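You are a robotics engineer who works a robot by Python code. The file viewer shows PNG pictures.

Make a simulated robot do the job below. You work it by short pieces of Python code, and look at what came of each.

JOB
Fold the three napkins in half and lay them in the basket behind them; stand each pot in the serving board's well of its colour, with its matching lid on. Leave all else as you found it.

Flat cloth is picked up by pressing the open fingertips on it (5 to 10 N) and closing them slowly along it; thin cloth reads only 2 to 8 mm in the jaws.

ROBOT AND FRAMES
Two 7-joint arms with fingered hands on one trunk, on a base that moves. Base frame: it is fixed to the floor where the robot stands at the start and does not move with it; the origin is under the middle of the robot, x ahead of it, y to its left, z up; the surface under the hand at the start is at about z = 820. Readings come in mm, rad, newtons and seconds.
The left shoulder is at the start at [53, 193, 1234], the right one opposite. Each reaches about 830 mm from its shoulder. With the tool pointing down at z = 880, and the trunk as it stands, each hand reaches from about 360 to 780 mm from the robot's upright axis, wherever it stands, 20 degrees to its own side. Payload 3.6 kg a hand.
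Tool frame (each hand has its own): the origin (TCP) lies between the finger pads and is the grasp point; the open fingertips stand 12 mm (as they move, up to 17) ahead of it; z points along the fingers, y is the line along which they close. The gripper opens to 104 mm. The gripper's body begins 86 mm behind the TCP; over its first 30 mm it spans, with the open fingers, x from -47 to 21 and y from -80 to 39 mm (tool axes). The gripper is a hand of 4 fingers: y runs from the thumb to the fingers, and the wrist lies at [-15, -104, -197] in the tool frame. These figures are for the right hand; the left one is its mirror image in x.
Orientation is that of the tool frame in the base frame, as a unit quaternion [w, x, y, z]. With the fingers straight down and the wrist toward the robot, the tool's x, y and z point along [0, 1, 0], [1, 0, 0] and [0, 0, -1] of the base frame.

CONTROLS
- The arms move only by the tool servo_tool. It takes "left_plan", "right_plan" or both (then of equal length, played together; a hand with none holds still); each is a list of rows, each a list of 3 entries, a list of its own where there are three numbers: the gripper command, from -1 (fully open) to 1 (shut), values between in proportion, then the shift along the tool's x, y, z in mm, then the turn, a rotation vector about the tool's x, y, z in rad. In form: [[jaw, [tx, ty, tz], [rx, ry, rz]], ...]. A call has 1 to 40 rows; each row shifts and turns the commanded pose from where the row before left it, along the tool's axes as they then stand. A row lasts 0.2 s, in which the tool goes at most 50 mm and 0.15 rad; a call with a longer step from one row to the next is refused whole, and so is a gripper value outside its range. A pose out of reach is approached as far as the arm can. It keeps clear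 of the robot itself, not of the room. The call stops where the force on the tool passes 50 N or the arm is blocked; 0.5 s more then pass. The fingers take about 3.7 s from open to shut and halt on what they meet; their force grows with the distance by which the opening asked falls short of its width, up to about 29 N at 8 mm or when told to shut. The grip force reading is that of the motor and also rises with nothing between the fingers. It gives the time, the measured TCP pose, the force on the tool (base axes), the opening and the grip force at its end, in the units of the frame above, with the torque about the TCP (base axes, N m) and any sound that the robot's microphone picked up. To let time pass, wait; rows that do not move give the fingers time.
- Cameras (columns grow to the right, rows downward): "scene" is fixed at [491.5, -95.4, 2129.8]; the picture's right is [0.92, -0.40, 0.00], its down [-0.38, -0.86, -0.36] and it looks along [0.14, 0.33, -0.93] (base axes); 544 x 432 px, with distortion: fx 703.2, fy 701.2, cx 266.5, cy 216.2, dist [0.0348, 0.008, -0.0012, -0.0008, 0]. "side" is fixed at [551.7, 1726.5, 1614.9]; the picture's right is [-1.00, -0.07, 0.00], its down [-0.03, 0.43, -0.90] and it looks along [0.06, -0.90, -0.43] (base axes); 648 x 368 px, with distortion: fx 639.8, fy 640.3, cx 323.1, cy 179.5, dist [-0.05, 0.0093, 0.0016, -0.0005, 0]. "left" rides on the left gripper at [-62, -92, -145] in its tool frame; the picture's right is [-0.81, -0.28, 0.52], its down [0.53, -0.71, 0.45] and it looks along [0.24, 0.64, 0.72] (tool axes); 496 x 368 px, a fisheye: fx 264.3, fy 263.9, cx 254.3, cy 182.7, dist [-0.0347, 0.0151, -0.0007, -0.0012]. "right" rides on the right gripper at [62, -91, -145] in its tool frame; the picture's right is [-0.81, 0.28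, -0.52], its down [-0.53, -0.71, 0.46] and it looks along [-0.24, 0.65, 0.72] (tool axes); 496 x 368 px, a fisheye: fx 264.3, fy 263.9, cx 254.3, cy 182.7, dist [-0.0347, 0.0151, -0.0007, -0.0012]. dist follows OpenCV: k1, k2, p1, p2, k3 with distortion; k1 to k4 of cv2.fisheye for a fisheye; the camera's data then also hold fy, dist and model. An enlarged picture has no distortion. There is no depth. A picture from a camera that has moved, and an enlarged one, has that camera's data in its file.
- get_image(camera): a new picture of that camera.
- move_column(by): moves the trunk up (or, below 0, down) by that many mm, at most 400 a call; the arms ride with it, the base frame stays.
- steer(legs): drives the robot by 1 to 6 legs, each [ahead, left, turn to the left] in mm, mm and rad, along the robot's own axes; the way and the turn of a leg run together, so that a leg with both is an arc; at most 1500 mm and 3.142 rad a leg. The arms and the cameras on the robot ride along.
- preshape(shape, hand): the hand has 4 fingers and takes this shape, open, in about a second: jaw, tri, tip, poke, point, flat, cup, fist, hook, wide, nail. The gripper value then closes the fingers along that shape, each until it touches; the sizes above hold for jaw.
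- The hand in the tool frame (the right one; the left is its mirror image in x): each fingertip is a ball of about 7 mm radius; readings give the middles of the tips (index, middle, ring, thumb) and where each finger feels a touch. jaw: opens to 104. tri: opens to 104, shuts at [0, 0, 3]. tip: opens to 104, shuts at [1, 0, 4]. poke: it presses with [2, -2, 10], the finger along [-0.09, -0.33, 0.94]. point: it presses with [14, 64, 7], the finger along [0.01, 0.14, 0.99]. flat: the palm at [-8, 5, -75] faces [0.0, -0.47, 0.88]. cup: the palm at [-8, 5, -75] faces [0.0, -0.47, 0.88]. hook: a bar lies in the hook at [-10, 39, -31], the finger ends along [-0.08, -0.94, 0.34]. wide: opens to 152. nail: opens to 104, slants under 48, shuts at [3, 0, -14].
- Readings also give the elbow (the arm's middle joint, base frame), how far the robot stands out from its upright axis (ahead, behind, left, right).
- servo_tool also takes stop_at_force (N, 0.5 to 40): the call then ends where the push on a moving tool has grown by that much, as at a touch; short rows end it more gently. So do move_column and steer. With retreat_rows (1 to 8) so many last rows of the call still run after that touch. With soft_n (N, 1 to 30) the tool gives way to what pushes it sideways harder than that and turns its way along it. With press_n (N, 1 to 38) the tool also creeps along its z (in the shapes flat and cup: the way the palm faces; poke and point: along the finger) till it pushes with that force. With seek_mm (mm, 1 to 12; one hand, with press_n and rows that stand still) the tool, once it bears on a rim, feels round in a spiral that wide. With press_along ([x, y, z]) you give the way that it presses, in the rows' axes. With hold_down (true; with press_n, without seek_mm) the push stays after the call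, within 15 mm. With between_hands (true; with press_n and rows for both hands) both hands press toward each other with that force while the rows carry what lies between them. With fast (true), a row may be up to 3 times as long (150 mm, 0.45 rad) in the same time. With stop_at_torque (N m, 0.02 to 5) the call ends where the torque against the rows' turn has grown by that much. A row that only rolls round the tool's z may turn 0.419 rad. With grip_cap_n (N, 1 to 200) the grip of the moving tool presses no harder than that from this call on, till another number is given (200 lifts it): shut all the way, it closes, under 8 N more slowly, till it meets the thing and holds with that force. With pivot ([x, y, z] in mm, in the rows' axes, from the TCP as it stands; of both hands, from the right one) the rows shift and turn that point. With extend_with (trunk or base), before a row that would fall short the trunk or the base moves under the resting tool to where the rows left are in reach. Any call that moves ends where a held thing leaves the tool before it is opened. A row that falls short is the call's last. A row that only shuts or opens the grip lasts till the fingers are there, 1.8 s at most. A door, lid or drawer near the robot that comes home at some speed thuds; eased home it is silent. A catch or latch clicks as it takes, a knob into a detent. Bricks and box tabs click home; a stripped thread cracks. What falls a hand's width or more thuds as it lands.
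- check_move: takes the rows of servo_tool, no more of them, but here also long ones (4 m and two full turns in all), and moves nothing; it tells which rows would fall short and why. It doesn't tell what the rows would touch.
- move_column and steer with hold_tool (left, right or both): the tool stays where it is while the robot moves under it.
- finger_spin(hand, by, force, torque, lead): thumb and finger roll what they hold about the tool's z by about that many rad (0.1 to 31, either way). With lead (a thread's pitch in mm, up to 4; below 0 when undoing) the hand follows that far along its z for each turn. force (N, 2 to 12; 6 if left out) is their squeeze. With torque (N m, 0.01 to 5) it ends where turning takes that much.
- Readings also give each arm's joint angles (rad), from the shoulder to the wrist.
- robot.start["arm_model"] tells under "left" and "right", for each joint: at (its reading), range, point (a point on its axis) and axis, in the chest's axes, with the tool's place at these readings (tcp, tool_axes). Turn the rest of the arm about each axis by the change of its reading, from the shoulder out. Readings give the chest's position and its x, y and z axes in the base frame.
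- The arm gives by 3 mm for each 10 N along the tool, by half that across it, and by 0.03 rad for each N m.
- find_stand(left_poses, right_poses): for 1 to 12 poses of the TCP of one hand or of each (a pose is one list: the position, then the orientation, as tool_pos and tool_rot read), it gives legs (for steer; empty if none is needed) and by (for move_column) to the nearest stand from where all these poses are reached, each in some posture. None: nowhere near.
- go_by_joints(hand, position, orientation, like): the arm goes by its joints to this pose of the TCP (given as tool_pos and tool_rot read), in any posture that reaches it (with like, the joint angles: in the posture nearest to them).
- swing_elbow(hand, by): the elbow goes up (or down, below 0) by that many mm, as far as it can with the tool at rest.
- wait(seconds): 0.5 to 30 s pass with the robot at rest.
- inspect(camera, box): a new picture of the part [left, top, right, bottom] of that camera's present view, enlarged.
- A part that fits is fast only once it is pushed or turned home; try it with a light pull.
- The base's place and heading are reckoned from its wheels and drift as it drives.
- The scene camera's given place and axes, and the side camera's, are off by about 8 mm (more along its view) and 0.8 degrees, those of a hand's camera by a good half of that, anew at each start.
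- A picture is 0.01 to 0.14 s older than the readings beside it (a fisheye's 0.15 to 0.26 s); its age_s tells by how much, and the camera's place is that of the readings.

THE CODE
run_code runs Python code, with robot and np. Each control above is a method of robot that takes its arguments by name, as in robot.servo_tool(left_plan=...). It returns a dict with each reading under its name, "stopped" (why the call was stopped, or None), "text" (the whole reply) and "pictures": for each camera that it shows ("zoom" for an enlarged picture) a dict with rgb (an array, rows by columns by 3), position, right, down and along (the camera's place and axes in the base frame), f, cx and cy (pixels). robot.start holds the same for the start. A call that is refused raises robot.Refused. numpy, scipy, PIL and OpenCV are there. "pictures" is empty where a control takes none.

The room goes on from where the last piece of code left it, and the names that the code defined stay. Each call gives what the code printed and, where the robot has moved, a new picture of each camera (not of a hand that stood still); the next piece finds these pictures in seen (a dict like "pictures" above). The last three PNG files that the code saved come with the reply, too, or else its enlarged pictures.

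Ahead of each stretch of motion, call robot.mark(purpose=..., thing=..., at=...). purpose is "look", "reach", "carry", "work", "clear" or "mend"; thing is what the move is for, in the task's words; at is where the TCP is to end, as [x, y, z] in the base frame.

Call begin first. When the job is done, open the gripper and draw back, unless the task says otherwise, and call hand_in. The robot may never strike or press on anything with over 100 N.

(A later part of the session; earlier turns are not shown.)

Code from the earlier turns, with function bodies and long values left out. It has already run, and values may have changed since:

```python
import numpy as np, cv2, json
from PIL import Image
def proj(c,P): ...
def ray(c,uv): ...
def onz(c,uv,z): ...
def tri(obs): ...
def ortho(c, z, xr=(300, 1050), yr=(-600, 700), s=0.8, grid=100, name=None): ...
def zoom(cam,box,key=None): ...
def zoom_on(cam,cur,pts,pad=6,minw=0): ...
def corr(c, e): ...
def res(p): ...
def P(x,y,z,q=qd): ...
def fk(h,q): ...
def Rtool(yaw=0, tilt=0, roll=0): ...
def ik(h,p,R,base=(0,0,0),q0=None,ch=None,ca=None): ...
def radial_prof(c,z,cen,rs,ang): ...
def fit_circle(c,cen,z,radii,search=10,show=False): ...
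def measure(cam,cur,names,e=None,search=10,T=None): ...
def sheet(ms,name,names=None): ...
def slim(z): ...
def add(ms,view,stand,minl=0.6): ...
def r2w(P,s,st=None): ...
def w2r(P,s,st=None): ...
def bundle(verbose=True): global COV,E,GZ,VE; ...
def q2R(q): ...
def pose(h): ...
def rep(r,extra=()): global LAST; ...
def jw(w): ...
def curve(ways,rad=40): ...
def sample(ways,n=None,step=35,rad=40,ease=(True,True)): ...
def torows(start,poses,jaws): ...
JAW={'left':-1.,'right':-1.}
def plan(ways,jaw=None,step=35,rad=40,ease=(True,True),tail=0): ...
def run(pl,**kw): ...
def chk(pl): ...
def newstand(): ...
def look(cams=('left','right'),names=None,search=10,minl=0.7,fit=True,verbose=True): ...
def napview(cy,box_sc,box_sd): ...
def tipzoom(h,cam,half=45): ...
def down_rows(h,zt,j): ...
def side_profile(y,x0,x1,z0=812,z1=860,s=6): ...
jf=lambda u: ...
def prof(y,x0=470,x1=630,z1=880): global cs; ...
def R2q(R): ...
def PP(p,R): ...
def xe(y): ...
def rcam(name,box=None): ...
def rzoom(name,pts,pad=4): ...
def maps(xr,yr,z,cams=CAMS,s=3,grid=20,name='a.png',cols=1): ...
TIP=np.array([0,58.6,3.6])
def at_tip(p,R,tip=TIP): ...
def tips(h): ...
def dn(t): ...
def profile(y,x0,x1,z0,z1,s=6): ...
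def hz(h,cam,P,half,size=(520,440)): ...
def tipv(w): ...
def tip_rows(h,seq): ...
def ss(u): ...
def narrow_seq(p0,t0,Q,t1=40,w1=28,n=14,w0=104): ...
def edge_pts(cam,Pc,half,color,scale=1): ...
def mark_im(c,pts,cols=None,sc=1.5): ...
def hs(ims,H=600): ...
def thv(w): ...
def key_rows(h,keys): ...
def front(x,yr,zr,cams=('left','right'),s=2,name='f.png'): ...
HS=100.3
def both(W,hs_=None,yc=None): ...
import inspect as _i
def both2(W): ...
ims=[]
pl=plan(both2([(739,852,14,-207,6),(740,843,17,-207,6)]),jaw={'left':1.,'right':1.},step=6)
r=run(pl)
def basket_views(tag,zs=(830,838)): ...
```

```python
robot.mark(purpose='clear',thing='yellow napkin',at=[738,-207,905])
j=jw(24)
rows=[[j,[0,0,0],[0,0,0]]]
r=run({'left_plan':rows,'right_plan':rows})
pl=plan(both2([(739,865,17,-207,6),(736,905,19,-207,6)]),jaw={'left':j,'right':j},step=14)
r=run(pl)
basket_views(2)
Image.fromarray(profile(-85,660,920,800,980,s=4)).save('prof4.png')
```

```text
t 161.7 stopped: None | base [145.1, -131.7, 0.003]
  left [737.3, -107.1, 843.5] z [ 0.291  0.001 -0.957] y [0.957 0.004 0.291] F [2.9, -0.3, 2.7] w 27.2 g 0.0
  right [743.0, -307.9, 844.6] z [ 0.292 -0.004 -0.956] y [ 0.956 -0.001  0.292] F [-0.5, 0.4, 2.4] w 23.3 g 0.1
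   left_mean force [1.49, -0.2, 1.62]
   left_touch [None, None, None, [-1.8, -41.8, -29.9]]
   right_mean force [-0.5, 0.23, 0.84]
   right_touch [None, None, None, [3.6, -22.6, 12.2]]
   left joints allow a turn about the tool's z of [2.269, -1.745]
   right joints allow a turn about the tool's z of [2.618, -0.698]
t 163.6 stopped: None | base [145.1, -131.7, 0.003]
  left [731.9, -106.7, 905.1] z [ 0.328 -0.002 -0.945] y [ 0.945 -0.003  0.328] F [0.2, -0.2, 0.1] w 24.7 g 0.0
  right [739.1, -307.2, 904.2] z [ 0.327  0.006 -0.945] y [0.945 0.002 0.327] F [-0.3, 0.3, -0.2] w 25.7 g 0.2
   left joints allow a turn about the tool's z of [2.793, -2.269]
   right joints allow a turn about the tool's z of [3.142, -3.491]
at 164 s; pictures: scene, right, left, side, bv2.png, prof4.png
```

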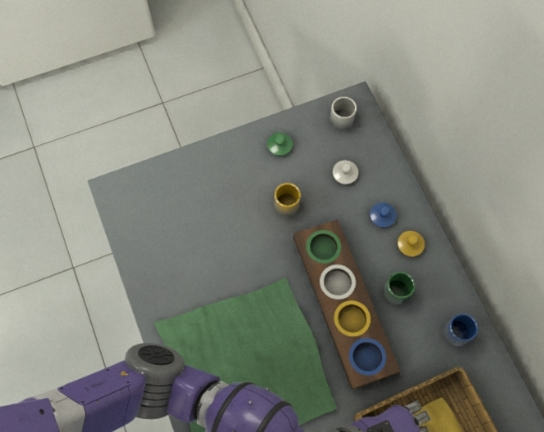

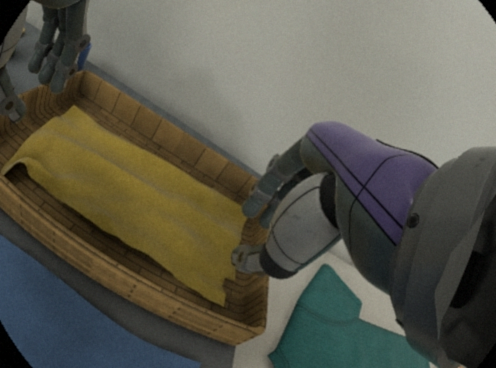

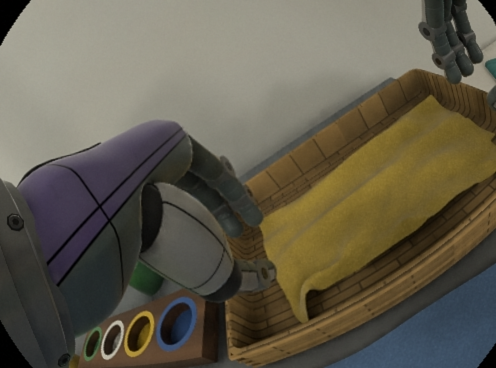

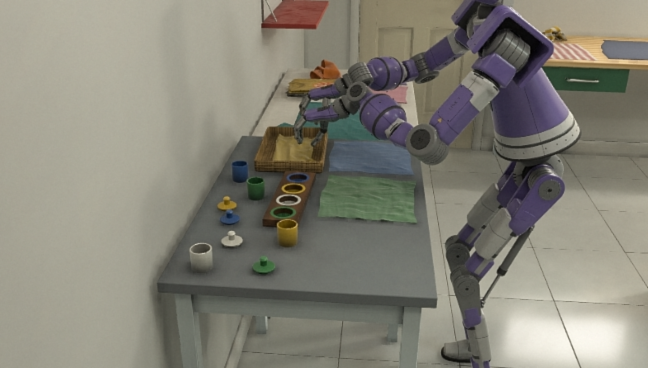

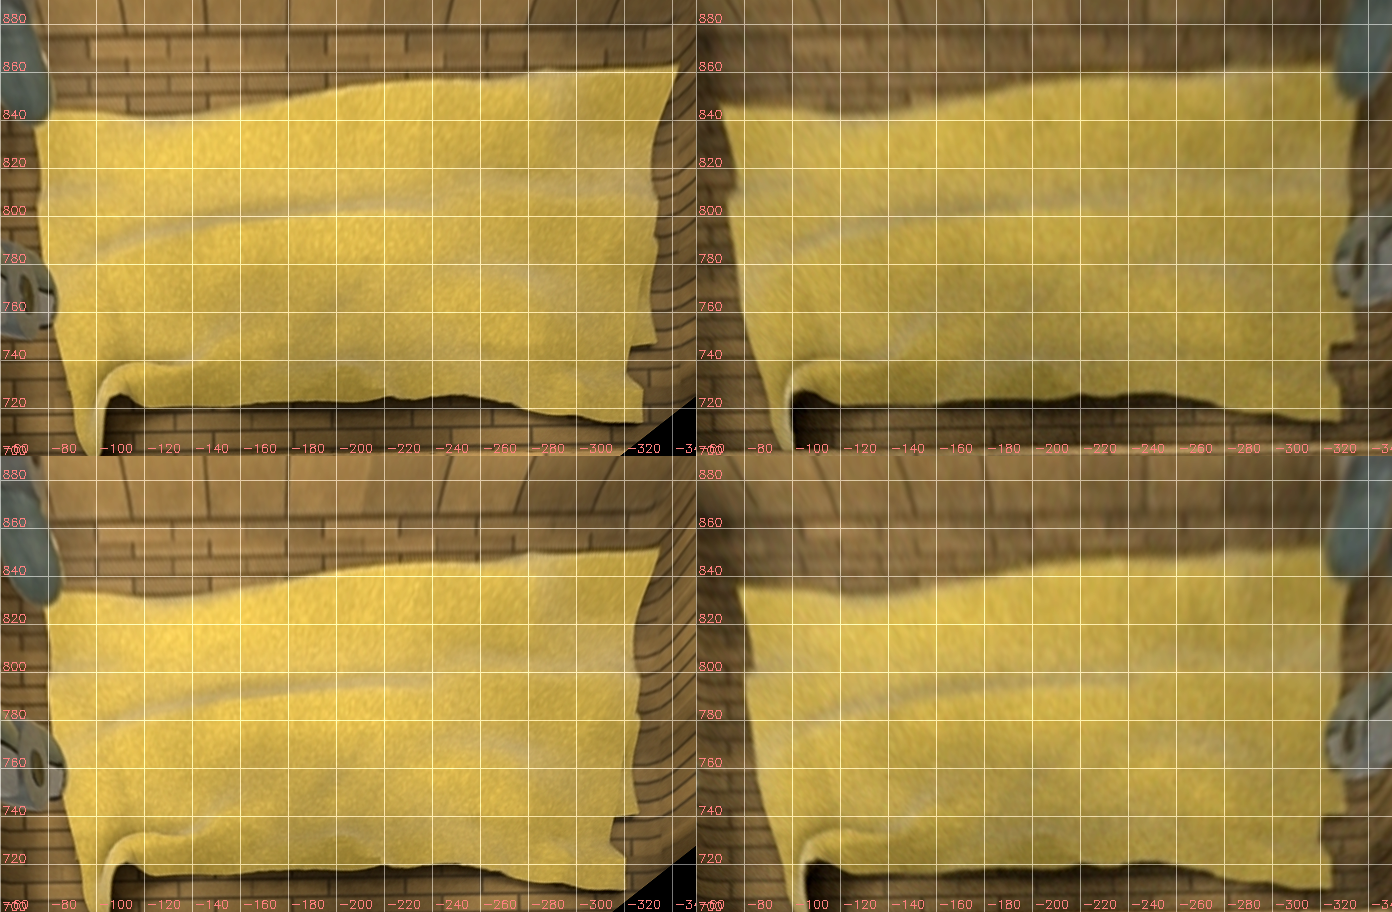

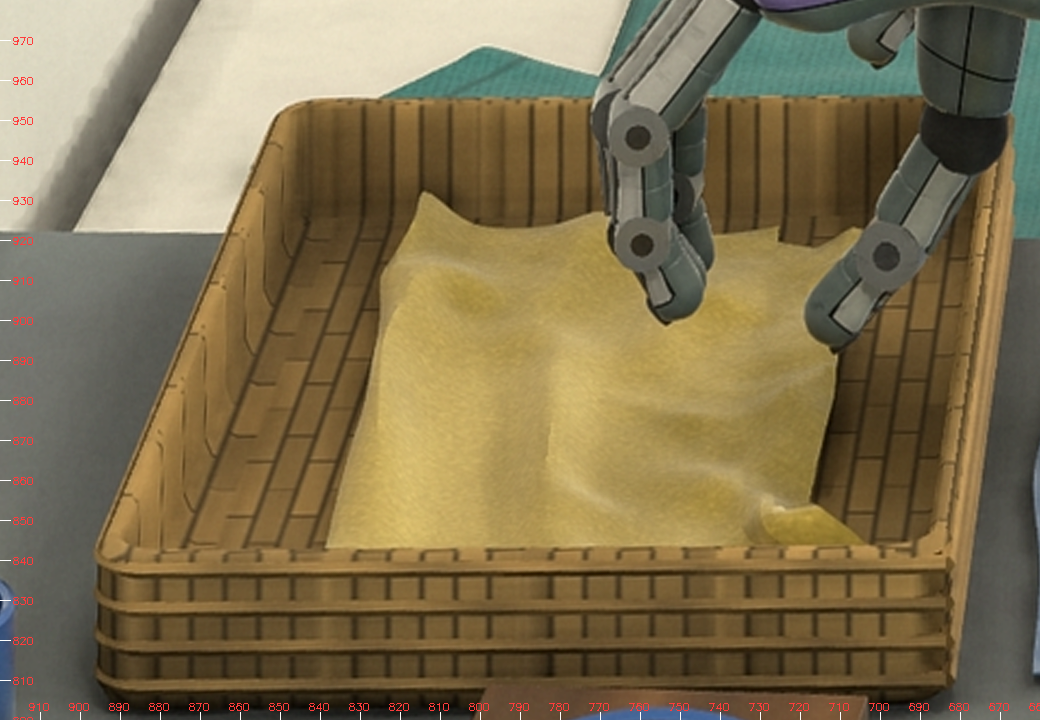

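```python
Z={}
Z['sR']=rzoom('side',[[700,-335,820],[890,-335,870],[700,-335,870],[890,-335,820]])
Z['lR']=rzoom('left',[[700,-350,820],[890,-300,870],[700,-300,870],[890,-350,820]])
Z['rL']=rzoom('right',[[690,-60,820],[880,-120,870],[690,-120,870],[880,-60,820]])
Z['lL']=rzoom('left',[[690,-60,820],[880,-120,870],[690,-120,870],[880,-60,820]])
Z['rR']=rzoom('right',[[700,-350,820],[890,-300,870],[700,-300,870],[890,-350,820]])
for k,c in Z.items(): print(k,c['rgb'].shape)
g=lambda k:np.clip(Z[k]['rgb']*1.6,0,255).astype(np.uint8)
Image.fromarray(g('sR')).save('y1.png')
Image.fromarray(hs([g('lR'),g('rR')],Z['lR']['rgb'].shape[0])).save('y2.png')
Image.fromarray(hs([g('lL'),g('rL')],Z['lL']['rgb'].shape[0])).save('y3.png')
```

```text
sR (372, 648, 3)
lR (496, 496, 3)
rL (496, 496, 3)
lL (496, 496, 3)
rR (496, 496, 3)
at 164 s; pictures: y1.png, y2.png, y3.png
```

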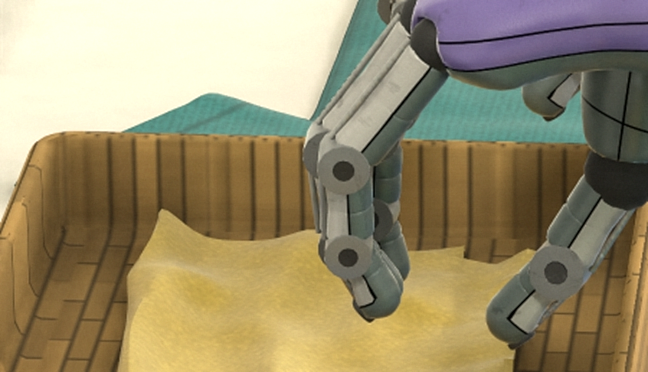

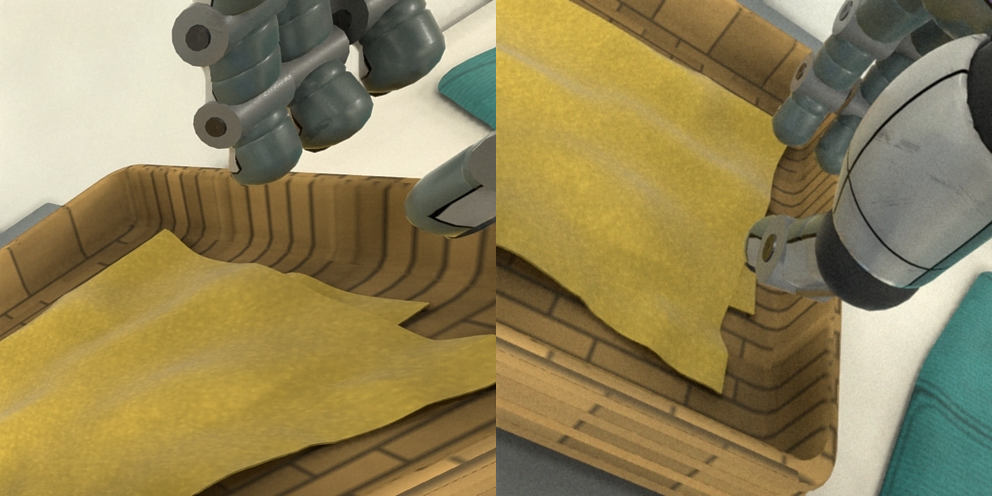

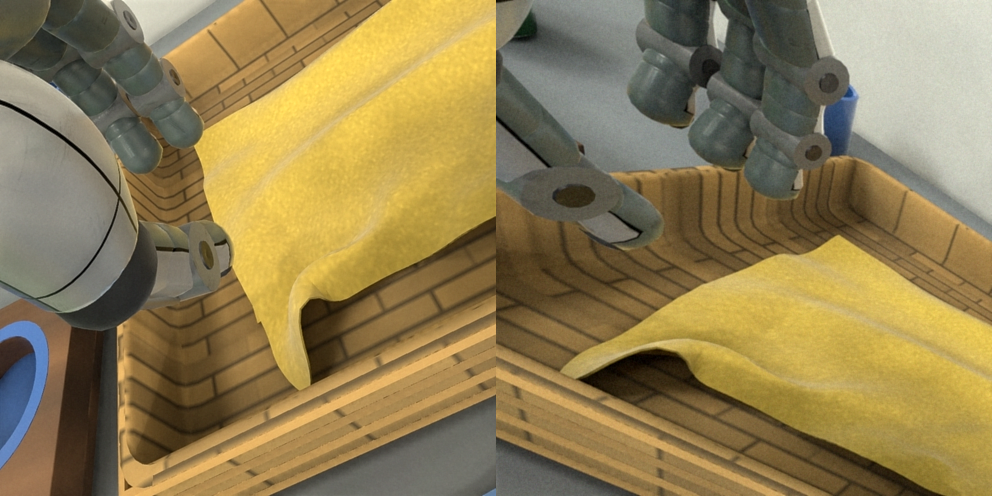

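```python
def T(*a):
    r=tri([(Z[k],uv) for k,uv in a]) if False else None
import itertools
def tri2(obs):
    A=np.zeros((3,3));b=np.zeros(3);L=[]
    for k,uv in obs:
        c=Z[k]; d=np.array(ray(c,uv)).reshape(-1)[-3:]; d=d/np.linalg.norm(d); o=np.array(c['position']); M=np.eye(3)-np.outer(d,d); A+=M;b+=M@o;L.append((M,o))
    P=np.linalg.solve(A,b); return np.round(P,1),[round(float(np.linalg.norm(M@(P-o))),1) for M,o in L]
```

```text
at 164 s; pictures: none, as the robot has not moved
```

```python
print('fold R',tri2([('sR',(162,209)),('lR',(165,229))]))
print('lower R corner',tri2([('lR',(429,303)),('rR',(754-496,315))]),tri2([('lR',(429,303)),('rR',(754-496,315)),('sR',(465,247))]))
print('top R corner',onz(Z['rR'],(724-496,393),829),tri2([('rR',(724-496,393)),('sR',(530,250))]))
print('fold L',tri2([('lL',(201,131)),('rL',(837-496,236))]))
print('top L corner',tri2([('lL',(303,390)),('rL',(562-496,374))]), onz(Z['lL'],(303,390),829))
print('lower L corner',onz(Z['lL'],(257,322),829))
print('pleat L',tri2([('lL',(300,305)),('rL',(655-496,349))]))
print('notch L',tri2([('lL',(203,181)),('rL',(778-496,255))]))
for k in Z: print(k,Z[k]['position'].round(0))
```

```text
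fold R (array([ 850.7, -334.3,  837.9]), [0.1, 0.1])
lower R corner (array([ 751. , -337.4,  825.9]), [0.4, 0.4]) (array([ 750. , -336.6,  826.9]), [0.3, 0.5, 0.2])
top R corner [[ 716.124 -330.25   829.   ]] (array([ 724.4, -334.3,  824.5]), [4.5, 4.5])
fold L (array([815.3, -91.1, 851.5]), [0.1, 0.1])
top L corner (array([699.8, -98.9, 831.5]), [1.3, 1.3]) [[699.583 -97.98  829.   ]]
lower L corner [[728.071 -87.428 829.   ]]
pleat L (array([ 716.2, -110.7,  843.7]), [0.3, 0.3])
notch L (array([795.2, -81.8, 839.8]), [1.4, 1.4])
sR [ 545. 1735. 1617.]
lR [ 608. -168. 1007.]
rL [ 595. -242. 1017.]
lL [ 608. -168. 1007.]
rR [ 595. -242. 1017.]
at 164 s; pictures: none, as the robot has not moved
```

```python
from scipy import ndimage as ndi
def sweep(xr,yr,zs,s=2,win=21,cams=('left','right'),tiles=3):
    ys=np.linspace(yr[0],yr[1],tiles+1); H=int((xr[1]-xr[0])*s); out=[];conf=[];imgs=[]
    for t in range(tiles)[::-1]:
        y0,y1=ys[t],ys[t+1]; pad=8
        pts=[[x,y,z] for x in xr for y in (y0-pad,y1+pad) for z in (zs[0],zs[-1])]
        cs=[rzoom(n,pts) for n in cams]; W=int((y1-y0+2*pad)*s); u,v=np.meshgrid(np.arange(W),np.arange(H)); sc=[]
        G=[c['rgb'].astype(np.float32).mean(2) for c in cs]
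        for z in zs:
            Pp=np.stack([xr[1]-v/s,y1+pad-u/s,np.full(u.shape,z)],-1).reshape(-1,3); I=[]
            for c,g_ in zip(cs,G):
                uv=proj(c,Pp).reshape(H,W,2).astype(np.float32); a=cv2.remap(g_,uv[...,0],uv[...,1],cv2.INTER_CUBIC)
                I.append(ndi.gaussian_filter(a,0.8)-ndi.gaussian_filter(a,4))
            f=lambda a:ndi.gaussian_filter(a,win/2.5)
            sc.append(f(I[0]*I[1])/np.sqrt(f(I[0]**2)*f(I[1]**2)+1e-6))
        sc=np.array(sc)[:,:,pad*s:-pad*s]; out.append(np.array(zs)[sc.argmax(0)]); conf.append(sc.max(0))
    return np.hstack(out),np.hstack(conf)
zs=np.arange(820,860,1.0); xr=(700,880); yr=(-345,-75)
D,Cf=sweep(xr,yr,zs)
print('     '+' '.join(f'{y:5d}' for y in range(-85,-345,-20)))
for x in range(870,700,-10):
    print(x,' ',' '.join((f'{D[(xr[1]-x)*2,(yr[1]-y)*2]:5.0f}' if Cf[(xr[1]-x)*2,(yr[1]-y)*2]>0.4 else '    .') for y in range(-85,-345,-20)))
vis=cv2.applyColorMap(((D-820)*6.3).astype(np.uint8),cv2.COLORMAP_JET)[...,::-1]*(Cf>0.35)[...,None]
Image.fromarray(cv2.resize(vis.astype(np.uint8),None,fx=2,fy=2)).save('d1.png')
```

```text
-85  -105  -125  -145  -165  -185  -205  -225  -245  -265  -285  -305  -325
870       .     .     .   825     .     .     .     .     .     .     .     .   834
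860       .     .     .     .     .     .     .     .     .     .   841     .     .
850       .   820     .     .     .     .     .     .     .   840     .     .     .
840       .     .     .     .     .     .     .     .     .   845     .     .   829
830     832     .     .   839   840   846   848   852     .   850     .   847   827
820     830     .     .   845   848   851   855   855     .   854     .   859   827
810     831     .     .   852   854   857   859   859     .   859     .     .   830
800     835     .     .   859   859     .     .     .     .     .     .     .   832
790     835     .     .   839   844   846     .     .     .     .     .     .     .
780     834     .     .   848   851   850     .     .     .     .     .     .     .
770       .     .     .     .   859   859     .     .     .     .     .     .     .
760       .     .     .     .     .     .     .     .     .     .     .     .   826
750     833     .     .     .     .     .     .     .     .     .     .     .   826
740     832     .     .     .     .     .     .     .     .   820     .     .   825
730     829   841     .   838   833     .     .     .   838   820   820   825     .
720     853   842   834   844   841   848   845     .   844   825     .   824     .
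710     845   840   836   850   843   854   848   859   842   837   848     .     .
at 164 s; pictures: d1.png
```

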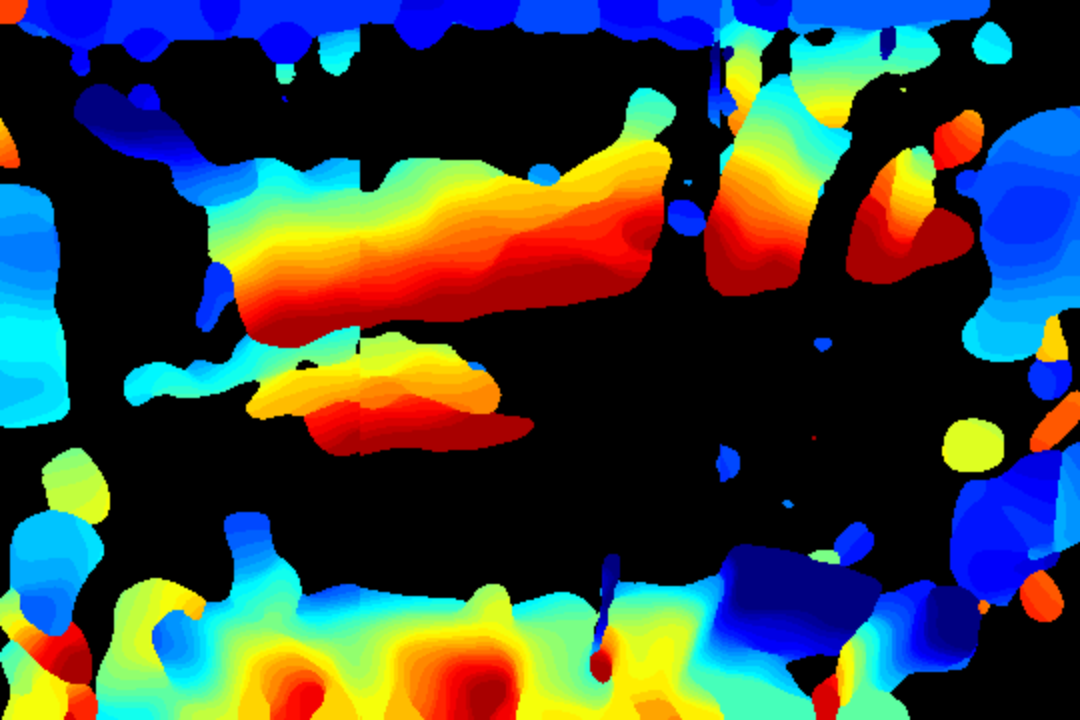

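```python
def patchz(x,y,z0=835,half=10,s=5,sr=8,cams=('left','right'),ret=False):
    Is=[];cs=[]
    for n in cams:
        c=rzoom(n,[[x+a,y+b,z0] for a in(-half-sr,half+sr) for b in(-half-sr,half+sr)]); cs.append(c)
        N=int(2*(half+sr)*s); u,v=np.meshgrid(np.arange(N),np.arange(N))
        Pp=np.stack([x+half+sr-v/s,y+half+sr-u/s,np.full(u.shape,z0)],-1).reshape(-1,3); uv=proj(c,Pp).reshape(N,N,2).astype(np.float32)
        a=cv2.remap(c['rgb'].astype(np.float32).mean(2),uv[...,0],uv[...,1],cv2.INTER_CUBIC)
        Is.append((ndi.gaussian_filter(a,1.5)-ndi.gaussian_filter(a,6)).astype(np.float32))
    k=sr*s; t=Is[0][k:-k,k:-k]; m=cv2.matchTemplate(Is[1],t,cv2.TM_CCOEFF_NORMED); v,u=np.unravel_index(m.argmax(),m.shape)
    P2=np.array([x-(v-k)/s,y-(u-k)/s,z0]); P,res=tri([(cs[0],proj(cs[0],np.array([[x,y,z0]]))[0]),(cs[1],proj(cs[1],P2[None])[0])])
    if ret: return P,m.max(),res[0],Is
    return P,m.max(),res[0]
for y in (-115,-160,-205,-250,-300):
    print('y',y,[ (lambda r:(int(round(r[0][0])),int(round(r[0][2])),round(float(r[1]),2),round(r[2],1)))(patchz(x,y)) for x in (740,755,770,785,800,815,830)])
print('floor',[patchz(x,y,825) for x,y in ((868,-130),(872,-200))])
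```

```text
y -115 [(737, 840, 0.52, np.float64(0.5)), (762, 828, 0.72, np.float64(0.5)), (775, 830, 0.62, np.float64(0.6)), (794, 827, 0.39, np.float64(0.5)), (810, 827, 0.83, np.float64(0.5)), (825, 828, 0.74, np.float64(0.5)), (845, 824, 0.93, np.float64(0.5))]
y -160 [(745, 830, 0.74, np.float64(0.5)), (762, 827, 0.64, np.float64(0.6)), (778, 827, 0.68, np.float64(0.5)), (789, 832, 0.57, np.float64(0.6)), (811, 826, 0.8, np.float64(0.6)), (826, 826, 0.66, np.float64(0.5)), (836, 831, 0.85, np.float64(0.5))]
y -205 [(746, 828, 0.53, np.float64(0.6)), (762, 827, 0.76, np.float64(0.5)), (779, 827, 0.83, np.float64(0.5)), (791, 830, 0.47, np.float64(0.5)), (803, 833, 0.58, np.float64(0.5)), (826, 827, 0.73, np.float64(0.5)), (837, 830, 0.32, np.float64(0.5))]
y -250 [(746, 828, 0.61, np.float64(0.5)), (762, 828, 0.79, np.float64(0.5)), (777, 828, 0.76, np.float64(0.5)), (793, 828, 0.72, np.float64(0.5)), (808, 829, 0.73, np.float64(0.5)), (824, 828, 0.73, np.float64(0.5)), (837, 830, 0.4, np.float64(0.4))]
y -300 [(747, 827, 0.69, np.float64(0.5)), (762, 828, 0.71, np.float64(0.5)), (778, 828, 0.83, np.float64(0.5)), (791, 829, 0.54, np.float64(0.5)), (805, 831, 0.6, np.float64(0.5)), (824, 828, 0.76, np.float64(0.5)), (839, 829, 0.45, np.float64(0.5))]
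floor [(array([ 870.718, -129.619,  823.63 ]), np.float32(0.9787858), np.float64(0.46591346063656064)), (array([ 874.382, -200.238,  823.882]), np.float32(0.96319985), np.float64(0.46209527504010556))]
at 164 s; pictures: 852_zoom.png, 854_zoom.png, 856_zoom.png
```

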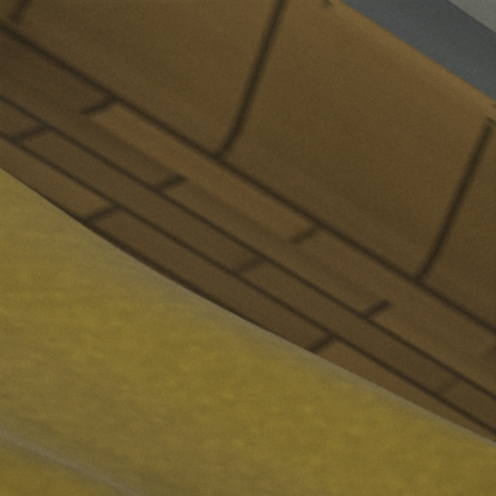

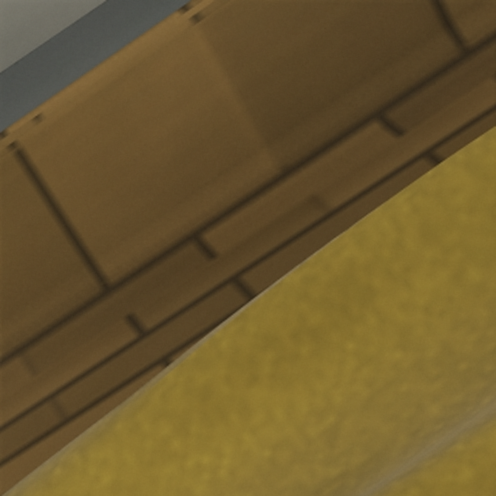

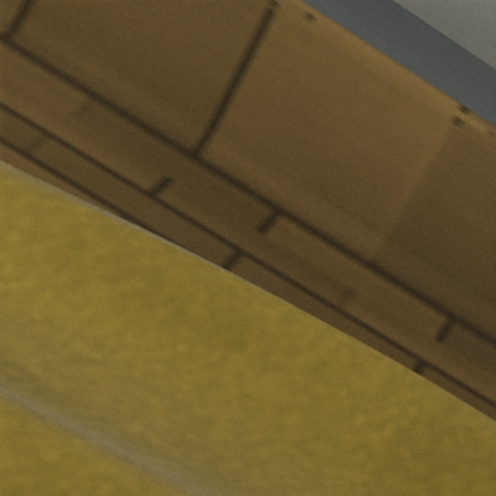

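```python
maps((660,920),(-380,-20),857,cams=('left','right'),s=2.5,name='a3.png',cols=1)
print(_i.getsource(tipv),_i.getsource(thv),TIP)
print(patchz(690,-150,857,half=6),patchz(690,-250,857,half=6))
Image.fromarray(profile(-50,660,920,800,900,s=4)).save('prof5.png')
```

```text
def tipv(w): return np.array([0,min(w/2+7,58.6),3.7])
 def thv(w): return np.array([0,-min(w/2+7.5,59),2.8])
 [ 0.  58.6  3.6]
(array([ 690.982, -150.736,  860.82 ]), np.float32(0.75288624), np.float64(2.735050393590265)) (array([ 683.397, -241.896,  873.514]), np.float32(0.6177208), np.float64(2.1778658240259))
at 164 s; pictures: a3.png, prof5.png
```

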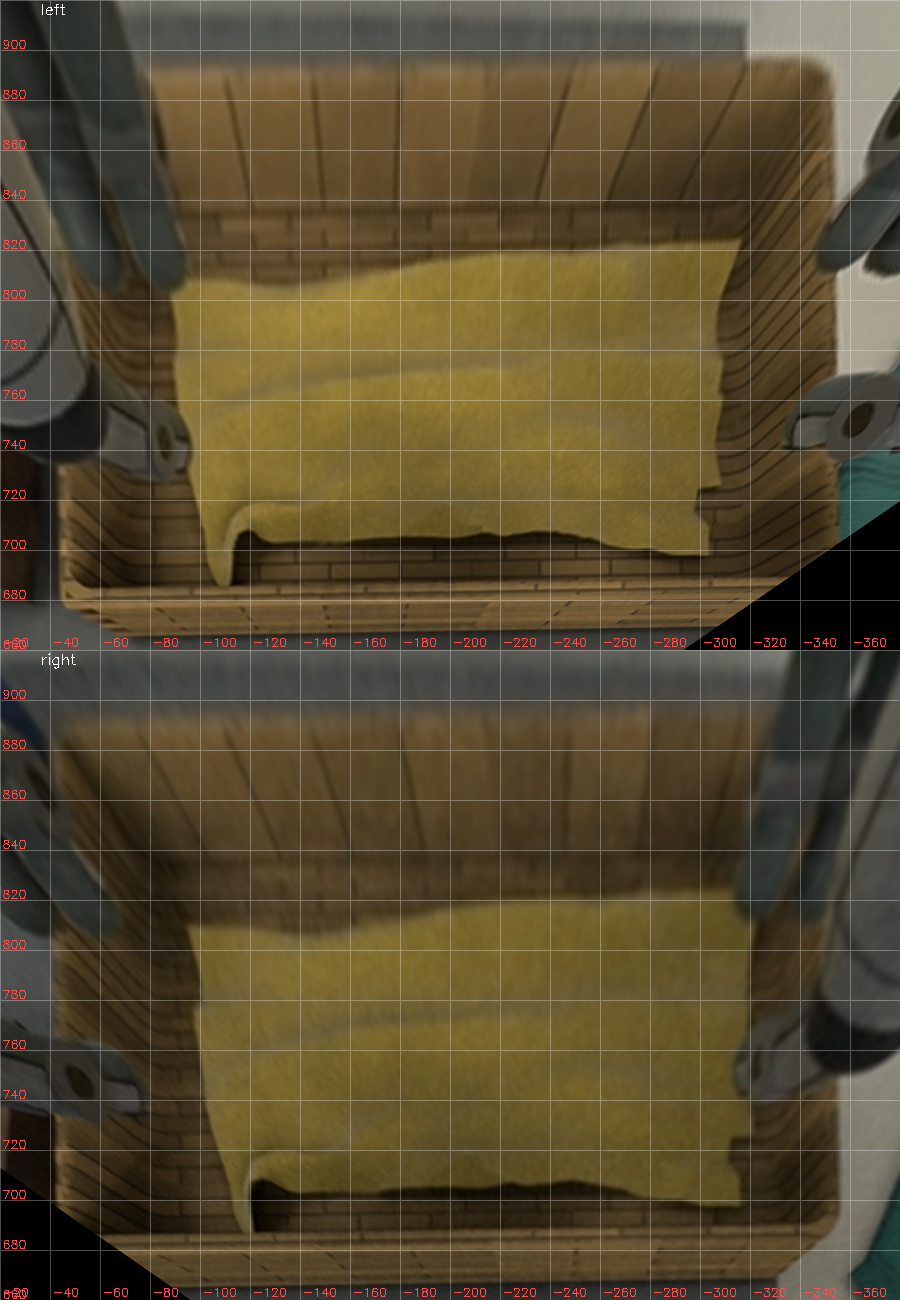

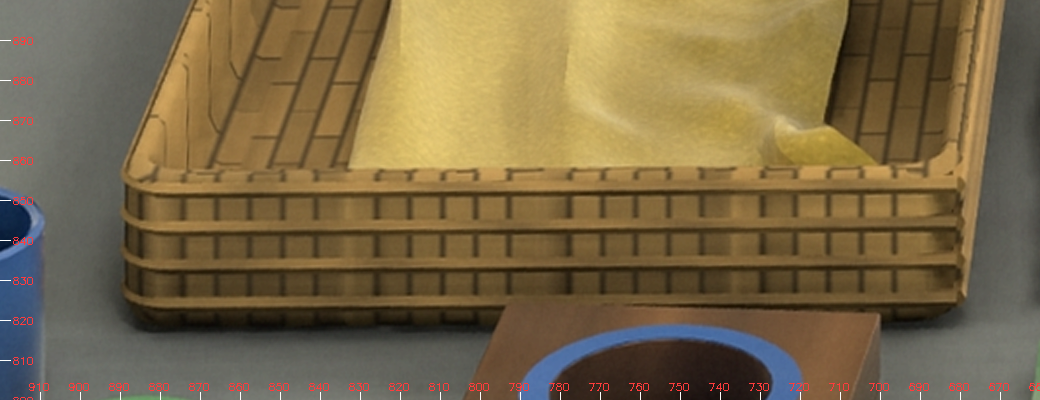

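```python
TI={'right':np.array([[6,59,3],[-11,59,4],[-28,60,0],[0,-60,2.]])}; TI['left']=TI['right']*[-1,1,1]
for ro in (6,-6):
    print(ro,(TI['right']@Rtool(0,-20,ro).T).round(1))
```

```text
6 [[ 54.6   6.3 -22.4]
 [ 53.7 -10.5 -25. ]
 [ 55.4 -27.8 -23.3]
 [-57.1   0.2  18.7]]
-6 [[ 54.2   5.7 -23.6]
 [ 54.5 -11.4 -22.8]
 [ 57.4 -27.8 -17.8]
 [-57.1  -0.2  18.7]]
at 164 s; pictures: none, as the robot has not moved
```

```python
RM={'right':Rtool(0,-20,7),'left':Rtool(0,-20,-7)}
def mid_at(h,P,R=None):
    R=RM[h] if R is None else R
    return (np.array(P,float)-R@TI[h][1],R)
robot.mark(purpose='mend',thing='yellow napkin',at=[648,-207,864])
ways={'left':[mid_at('left',(708,-106.5,893),Rtool(0,-8,-4)),mid_at('left',(699,-106.5,868)),mid_at('left',(699,-106.5,840))],
      'right':[mid_at('right',(712,-316,893),Rtool(0,-8,4)),mid_at('right',(705,-316,868)),mid_at('right',(705,-316,840))]}
j0=JAW['left']
pl=plan(ways,jaw={h:(lambda u:-1.) for h in ways},step=12)
print(len(pl['left_plan'])); r=robot.check_move(**pl); print(r['text'])
```

```text
13
every row is in reach
left fingertips at the last pose, as now bent (base frame): [[662.0, -124.0, 855.0], [663.0, -107.0, 852.0], [662.0, -89.0, 855.0], [626.0, -117.0, 868.0]]
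right fingertips at the last pose, as now bent (base frame): [[668.0, -299.0, 855.0], [668.0, -316.0, 854.0], [669.0, -333.0, 855.0], [632.0, -305.0, 869.0]]
at 164 s; pictures: scene, side
```

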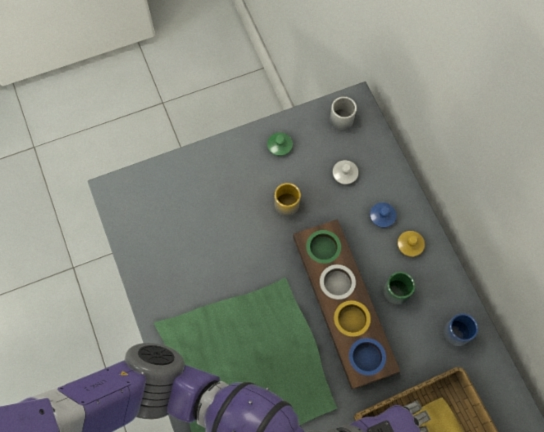

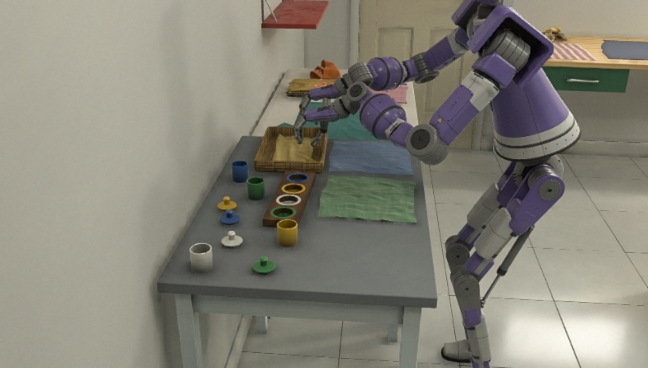

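```python
ways={'left':[mid_at('left',(712,-106.5,893),Rtool(0,-8,-4)),mid_at('left',(699,-106.5,870))],
      'right':[mid_at('right',(716,-316,893),Rtool(0,-8,4)),mid_at('right',(705,-316,870))]}
pl=plan(ways,jaw={h:-1. for h in ways},step=9.5)
print(len(pl['left_plan'])); r=run(pl)
print(tips('left'),tips('right'))
Image.fromarray(profile(-90,560,800,800,980,s=4)).save('prof6.png')
```

```text
12
t 166.4 stopped: None | base [145.1, -131.7, 0.003]
  left [646.1, -116.9, 894.6] z [-0.338 -0.12  -0.933] y [ 0.94  0.   -0.34] F [0.3, -0.1, 0.6] w 101.8 g 0.0
  right [651.2, -305.6, 895.4] z [-0.341  0.12  -0.932] y [ 0.939  0.001 -0.343] F [-0.4, 0.0, 0.1] w 98.9 g 0.0
   left joints allow a turn about the tool's z of [1.92, -1.571]
   right joints allow a turn about the tool's z of [2.094, -1.92]
[[ 699.4 -123.1  872.7]
 [ 699.6 -106.9  869.1]
 [ 701.1  -89.   870.6]
 [ 590.1 -116.8  912.5]] [[ 706.5 -299.2  873.4]
 [ 704.2 -315.7  870. ]
 [ 705.4 -331.7  872.1]
 [ 594.2 -305.7  914.3]]
at 166 s; pictures: scene, right, left, side, prof6.png
```

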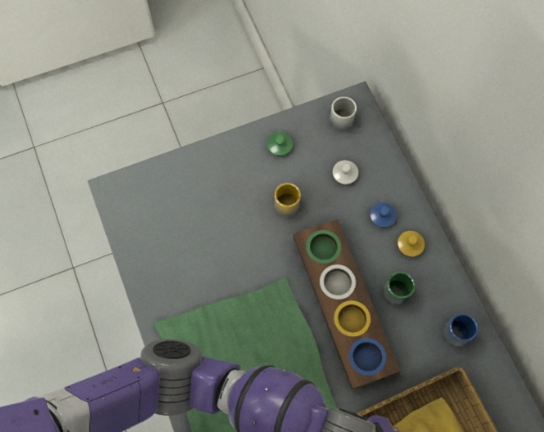

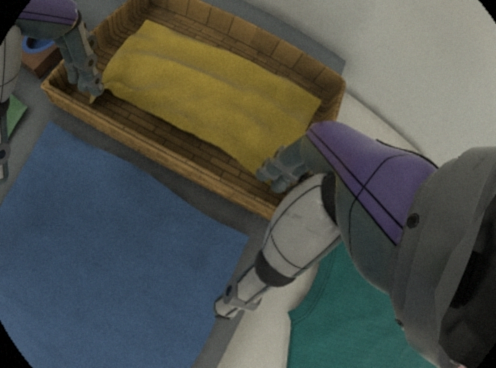

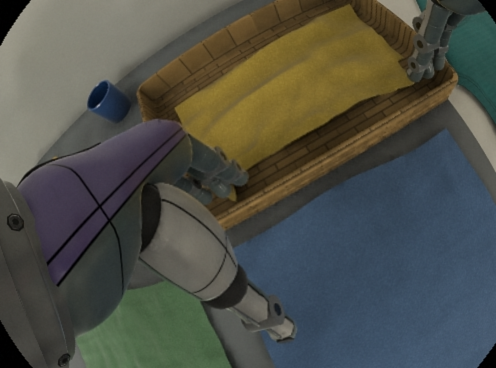

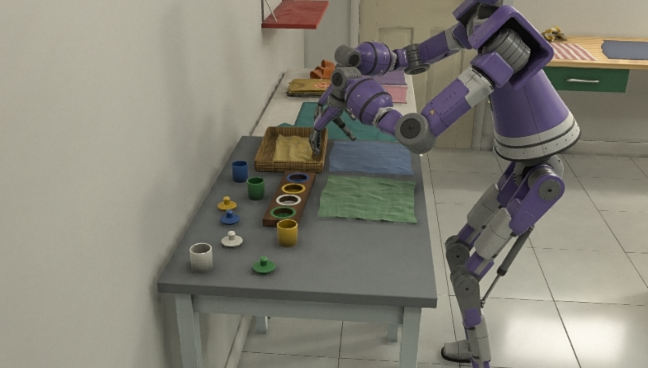

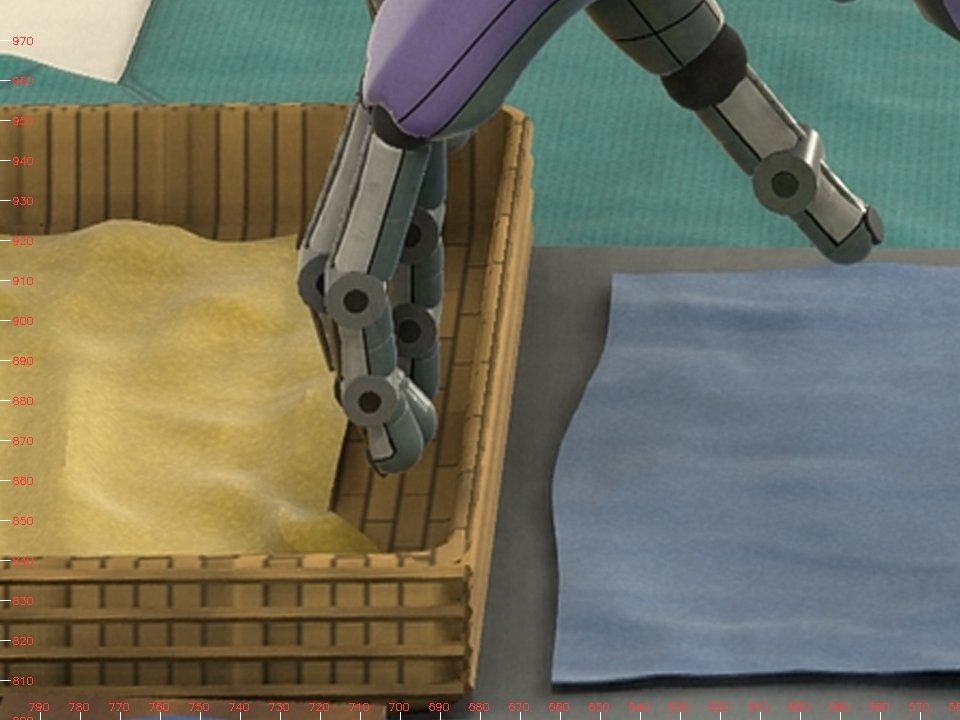

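```python
ways={'left':[mid_at('left',(697.5,-106.5,832))],'right':[mid_at('right',(704,-315.5,832))]}
pl=plan(ways,jaw={h:-1. for h in ways},step=9)
r=run(pl,stop_at_force=3)
print(tips('left'),tips('right'))
def corner_views(tag,x0=685,x1=770):
    ims=[]
    for n in ('left','right'):
        for yy in (-100,-318):
            c=rzoom(n,[[x0,yy-35,824],[x0,yy+35,824],[x1,yy-35,845],[x1,yy+35,845]])
            ims.append(np.clip(cv2.resize(c['rgb'],(560,560))*1.8,0,255).astype(np.uint8))
    Image.fromarray(np.vstack([np.hstack(ims[:2]),np.hstack(ims[2:])])).save(f'cv{tag}.png')
corner_views(1)
```

```text
t 168.8 stopped: stopped in row 7 (right hand): the force on the tool changed by as much as was asked; the commanded pose now lies on the row's line, as far along as the tool got | base [145.1, -131.7, 0.003]
  left [643.3, -116.7, 859.0] z [-0.335 -0.12  -0.934] y [ 0.941  0.001 -0.338] F [0.0, 0.2, 1.5] w 102.0 g 0.1
  right [651.2, -305.8, 859.6] z [-0.338  0.118 -0.934] y [ 0.94  -0.002 -0.341] F [-0.7, 0.1, 1.0] w 98.8 g 0.0
   left_touch [None, [15.1, 61.1, 11.9], None, None]
   right_touch [None, [-14.4, 60.6, 11.8], None, None]
   left joints allow a turn about the tool's z of [1.745, -1.571]
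   right joints allow a turn about the tool's z of [2.094, -1.745]
   stopped in row 7 (right hand) the force on the tool changed by as much as was asked; the commanded pose now lies on the row's line, as far along as the tool got
[[ 696.7 -122.9  837.2]
 [ 696.9 -106.7  833.7]
 [ 698.4  -88.8  835.1]
 [ 587.2 -116.6  876.8]] [[ 705.5 -299.6  837.7]
 [ 704.7 -316.5  835.2]
 [ 705.4 -332.1  836.5]
 [ 594.2 -305.7  878.3]]
at 169 s; pictures: scene, right, left, side, cv1.png
```

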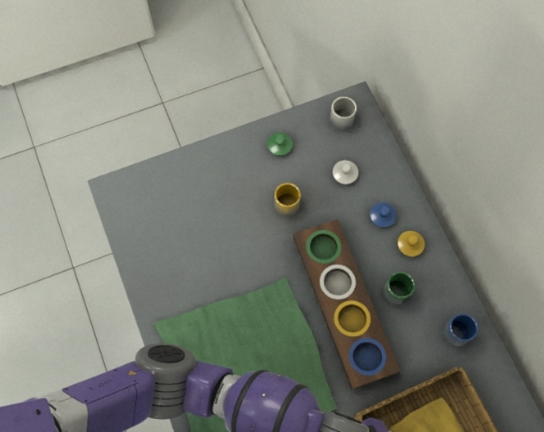

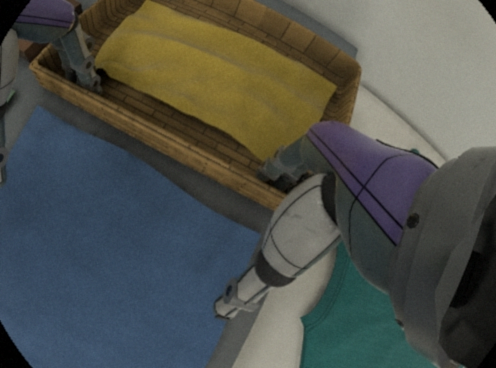

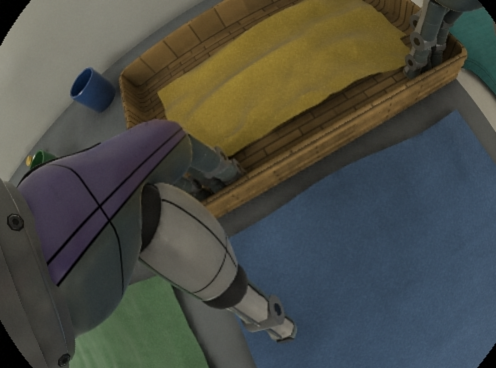

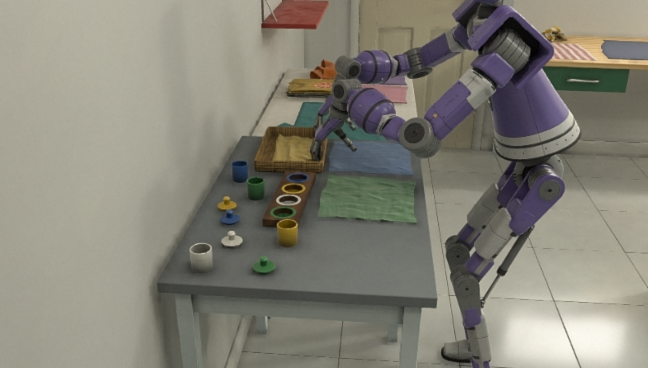

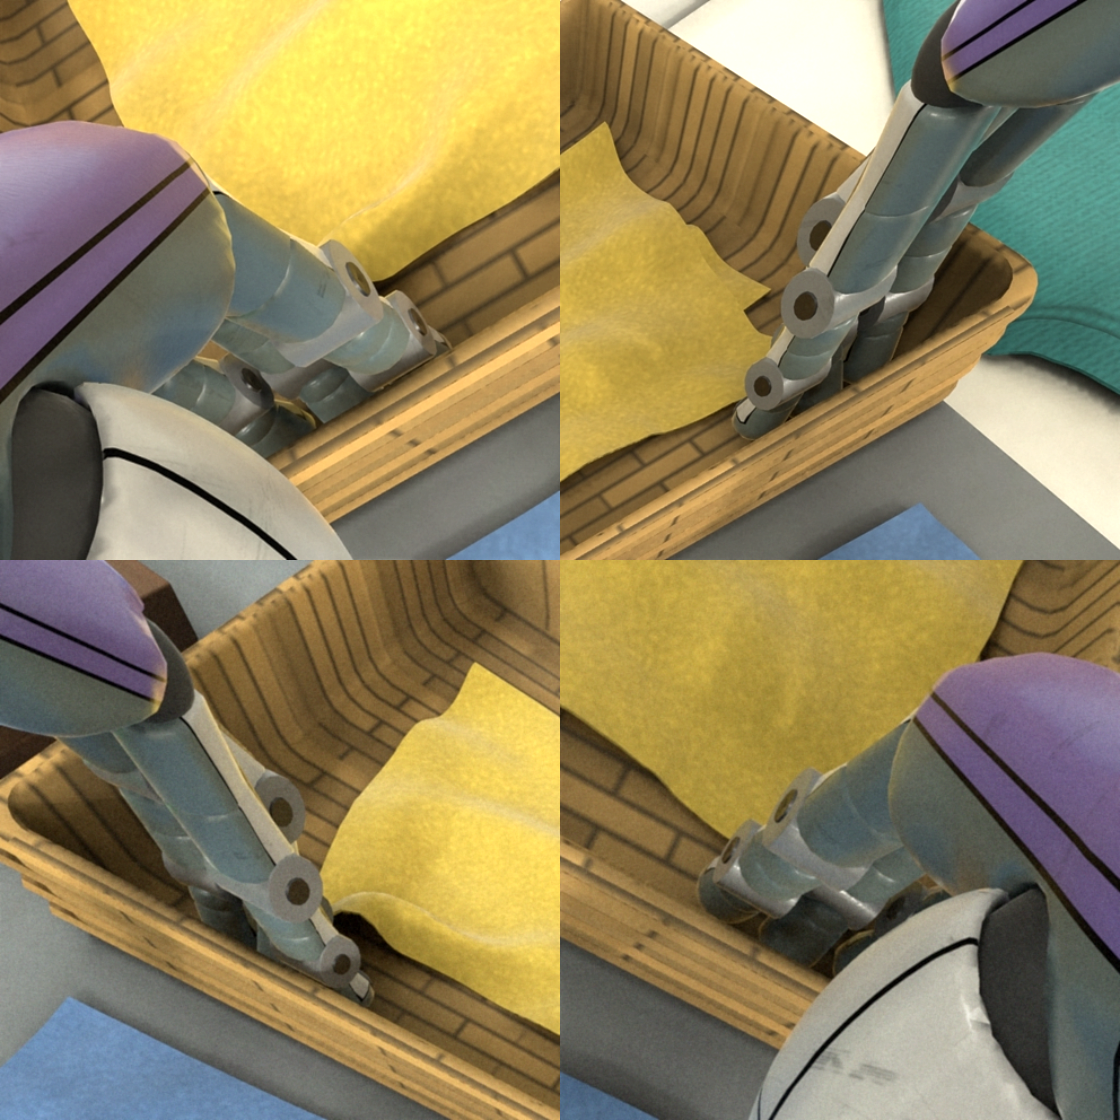

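```python
pL,RL=pose('left'); pR,RR=pose('right')
ways={'left':[(pL+[3,0,0.8],RL),(pL+[27,9,0.8],RL)],'right':[(pR+[3,0,0.6],RR),(pR+[37,-1,0.6],RR)]}
pl=plan(ways,jaw={h:-1. for h in ways},step=7)
r=run(pl)
print(tips('left'),tips('right'))
corner_views(2,700,790)
```

```text
t 170.9 stopped: None | base [145.1, -131.7, 0.003]
  left [670.3, -108.7, 859.8] z [-0.338 -0.12  -0.933] y [ 0.94  -0.001 -0.341] F [-0.1, -0.1, 0.5] w 99.1 g 0.0
  right [687.6, -306.6, 860.3] z [-0.341  0.117 -0.933] y [ 0.939  0.001 -0.343] F [-0.2, 0.2, 0.3] w 98.9 g 0.1
   left joints allow a turn about the tool's z of [1.571, -1.396]
   right joints allow a turn about the tool's z of [1.571, -1.396]
[[ 723.6 -115.   837.9]
 [ 723.8  -98.8  834.3]
 [ 725.3  -80.9  835.7]
 [ 614.3 -108.5  877.7]] [[ 743.1 -299.7  838.1]
 [ 741.7 -317.3  834.5]
 [ 741.8 -332.8  837.1]
 [ 630.6 -306.6  879.2]]
at 171 s; pictures: scene, right, left, side, cv2.png
```

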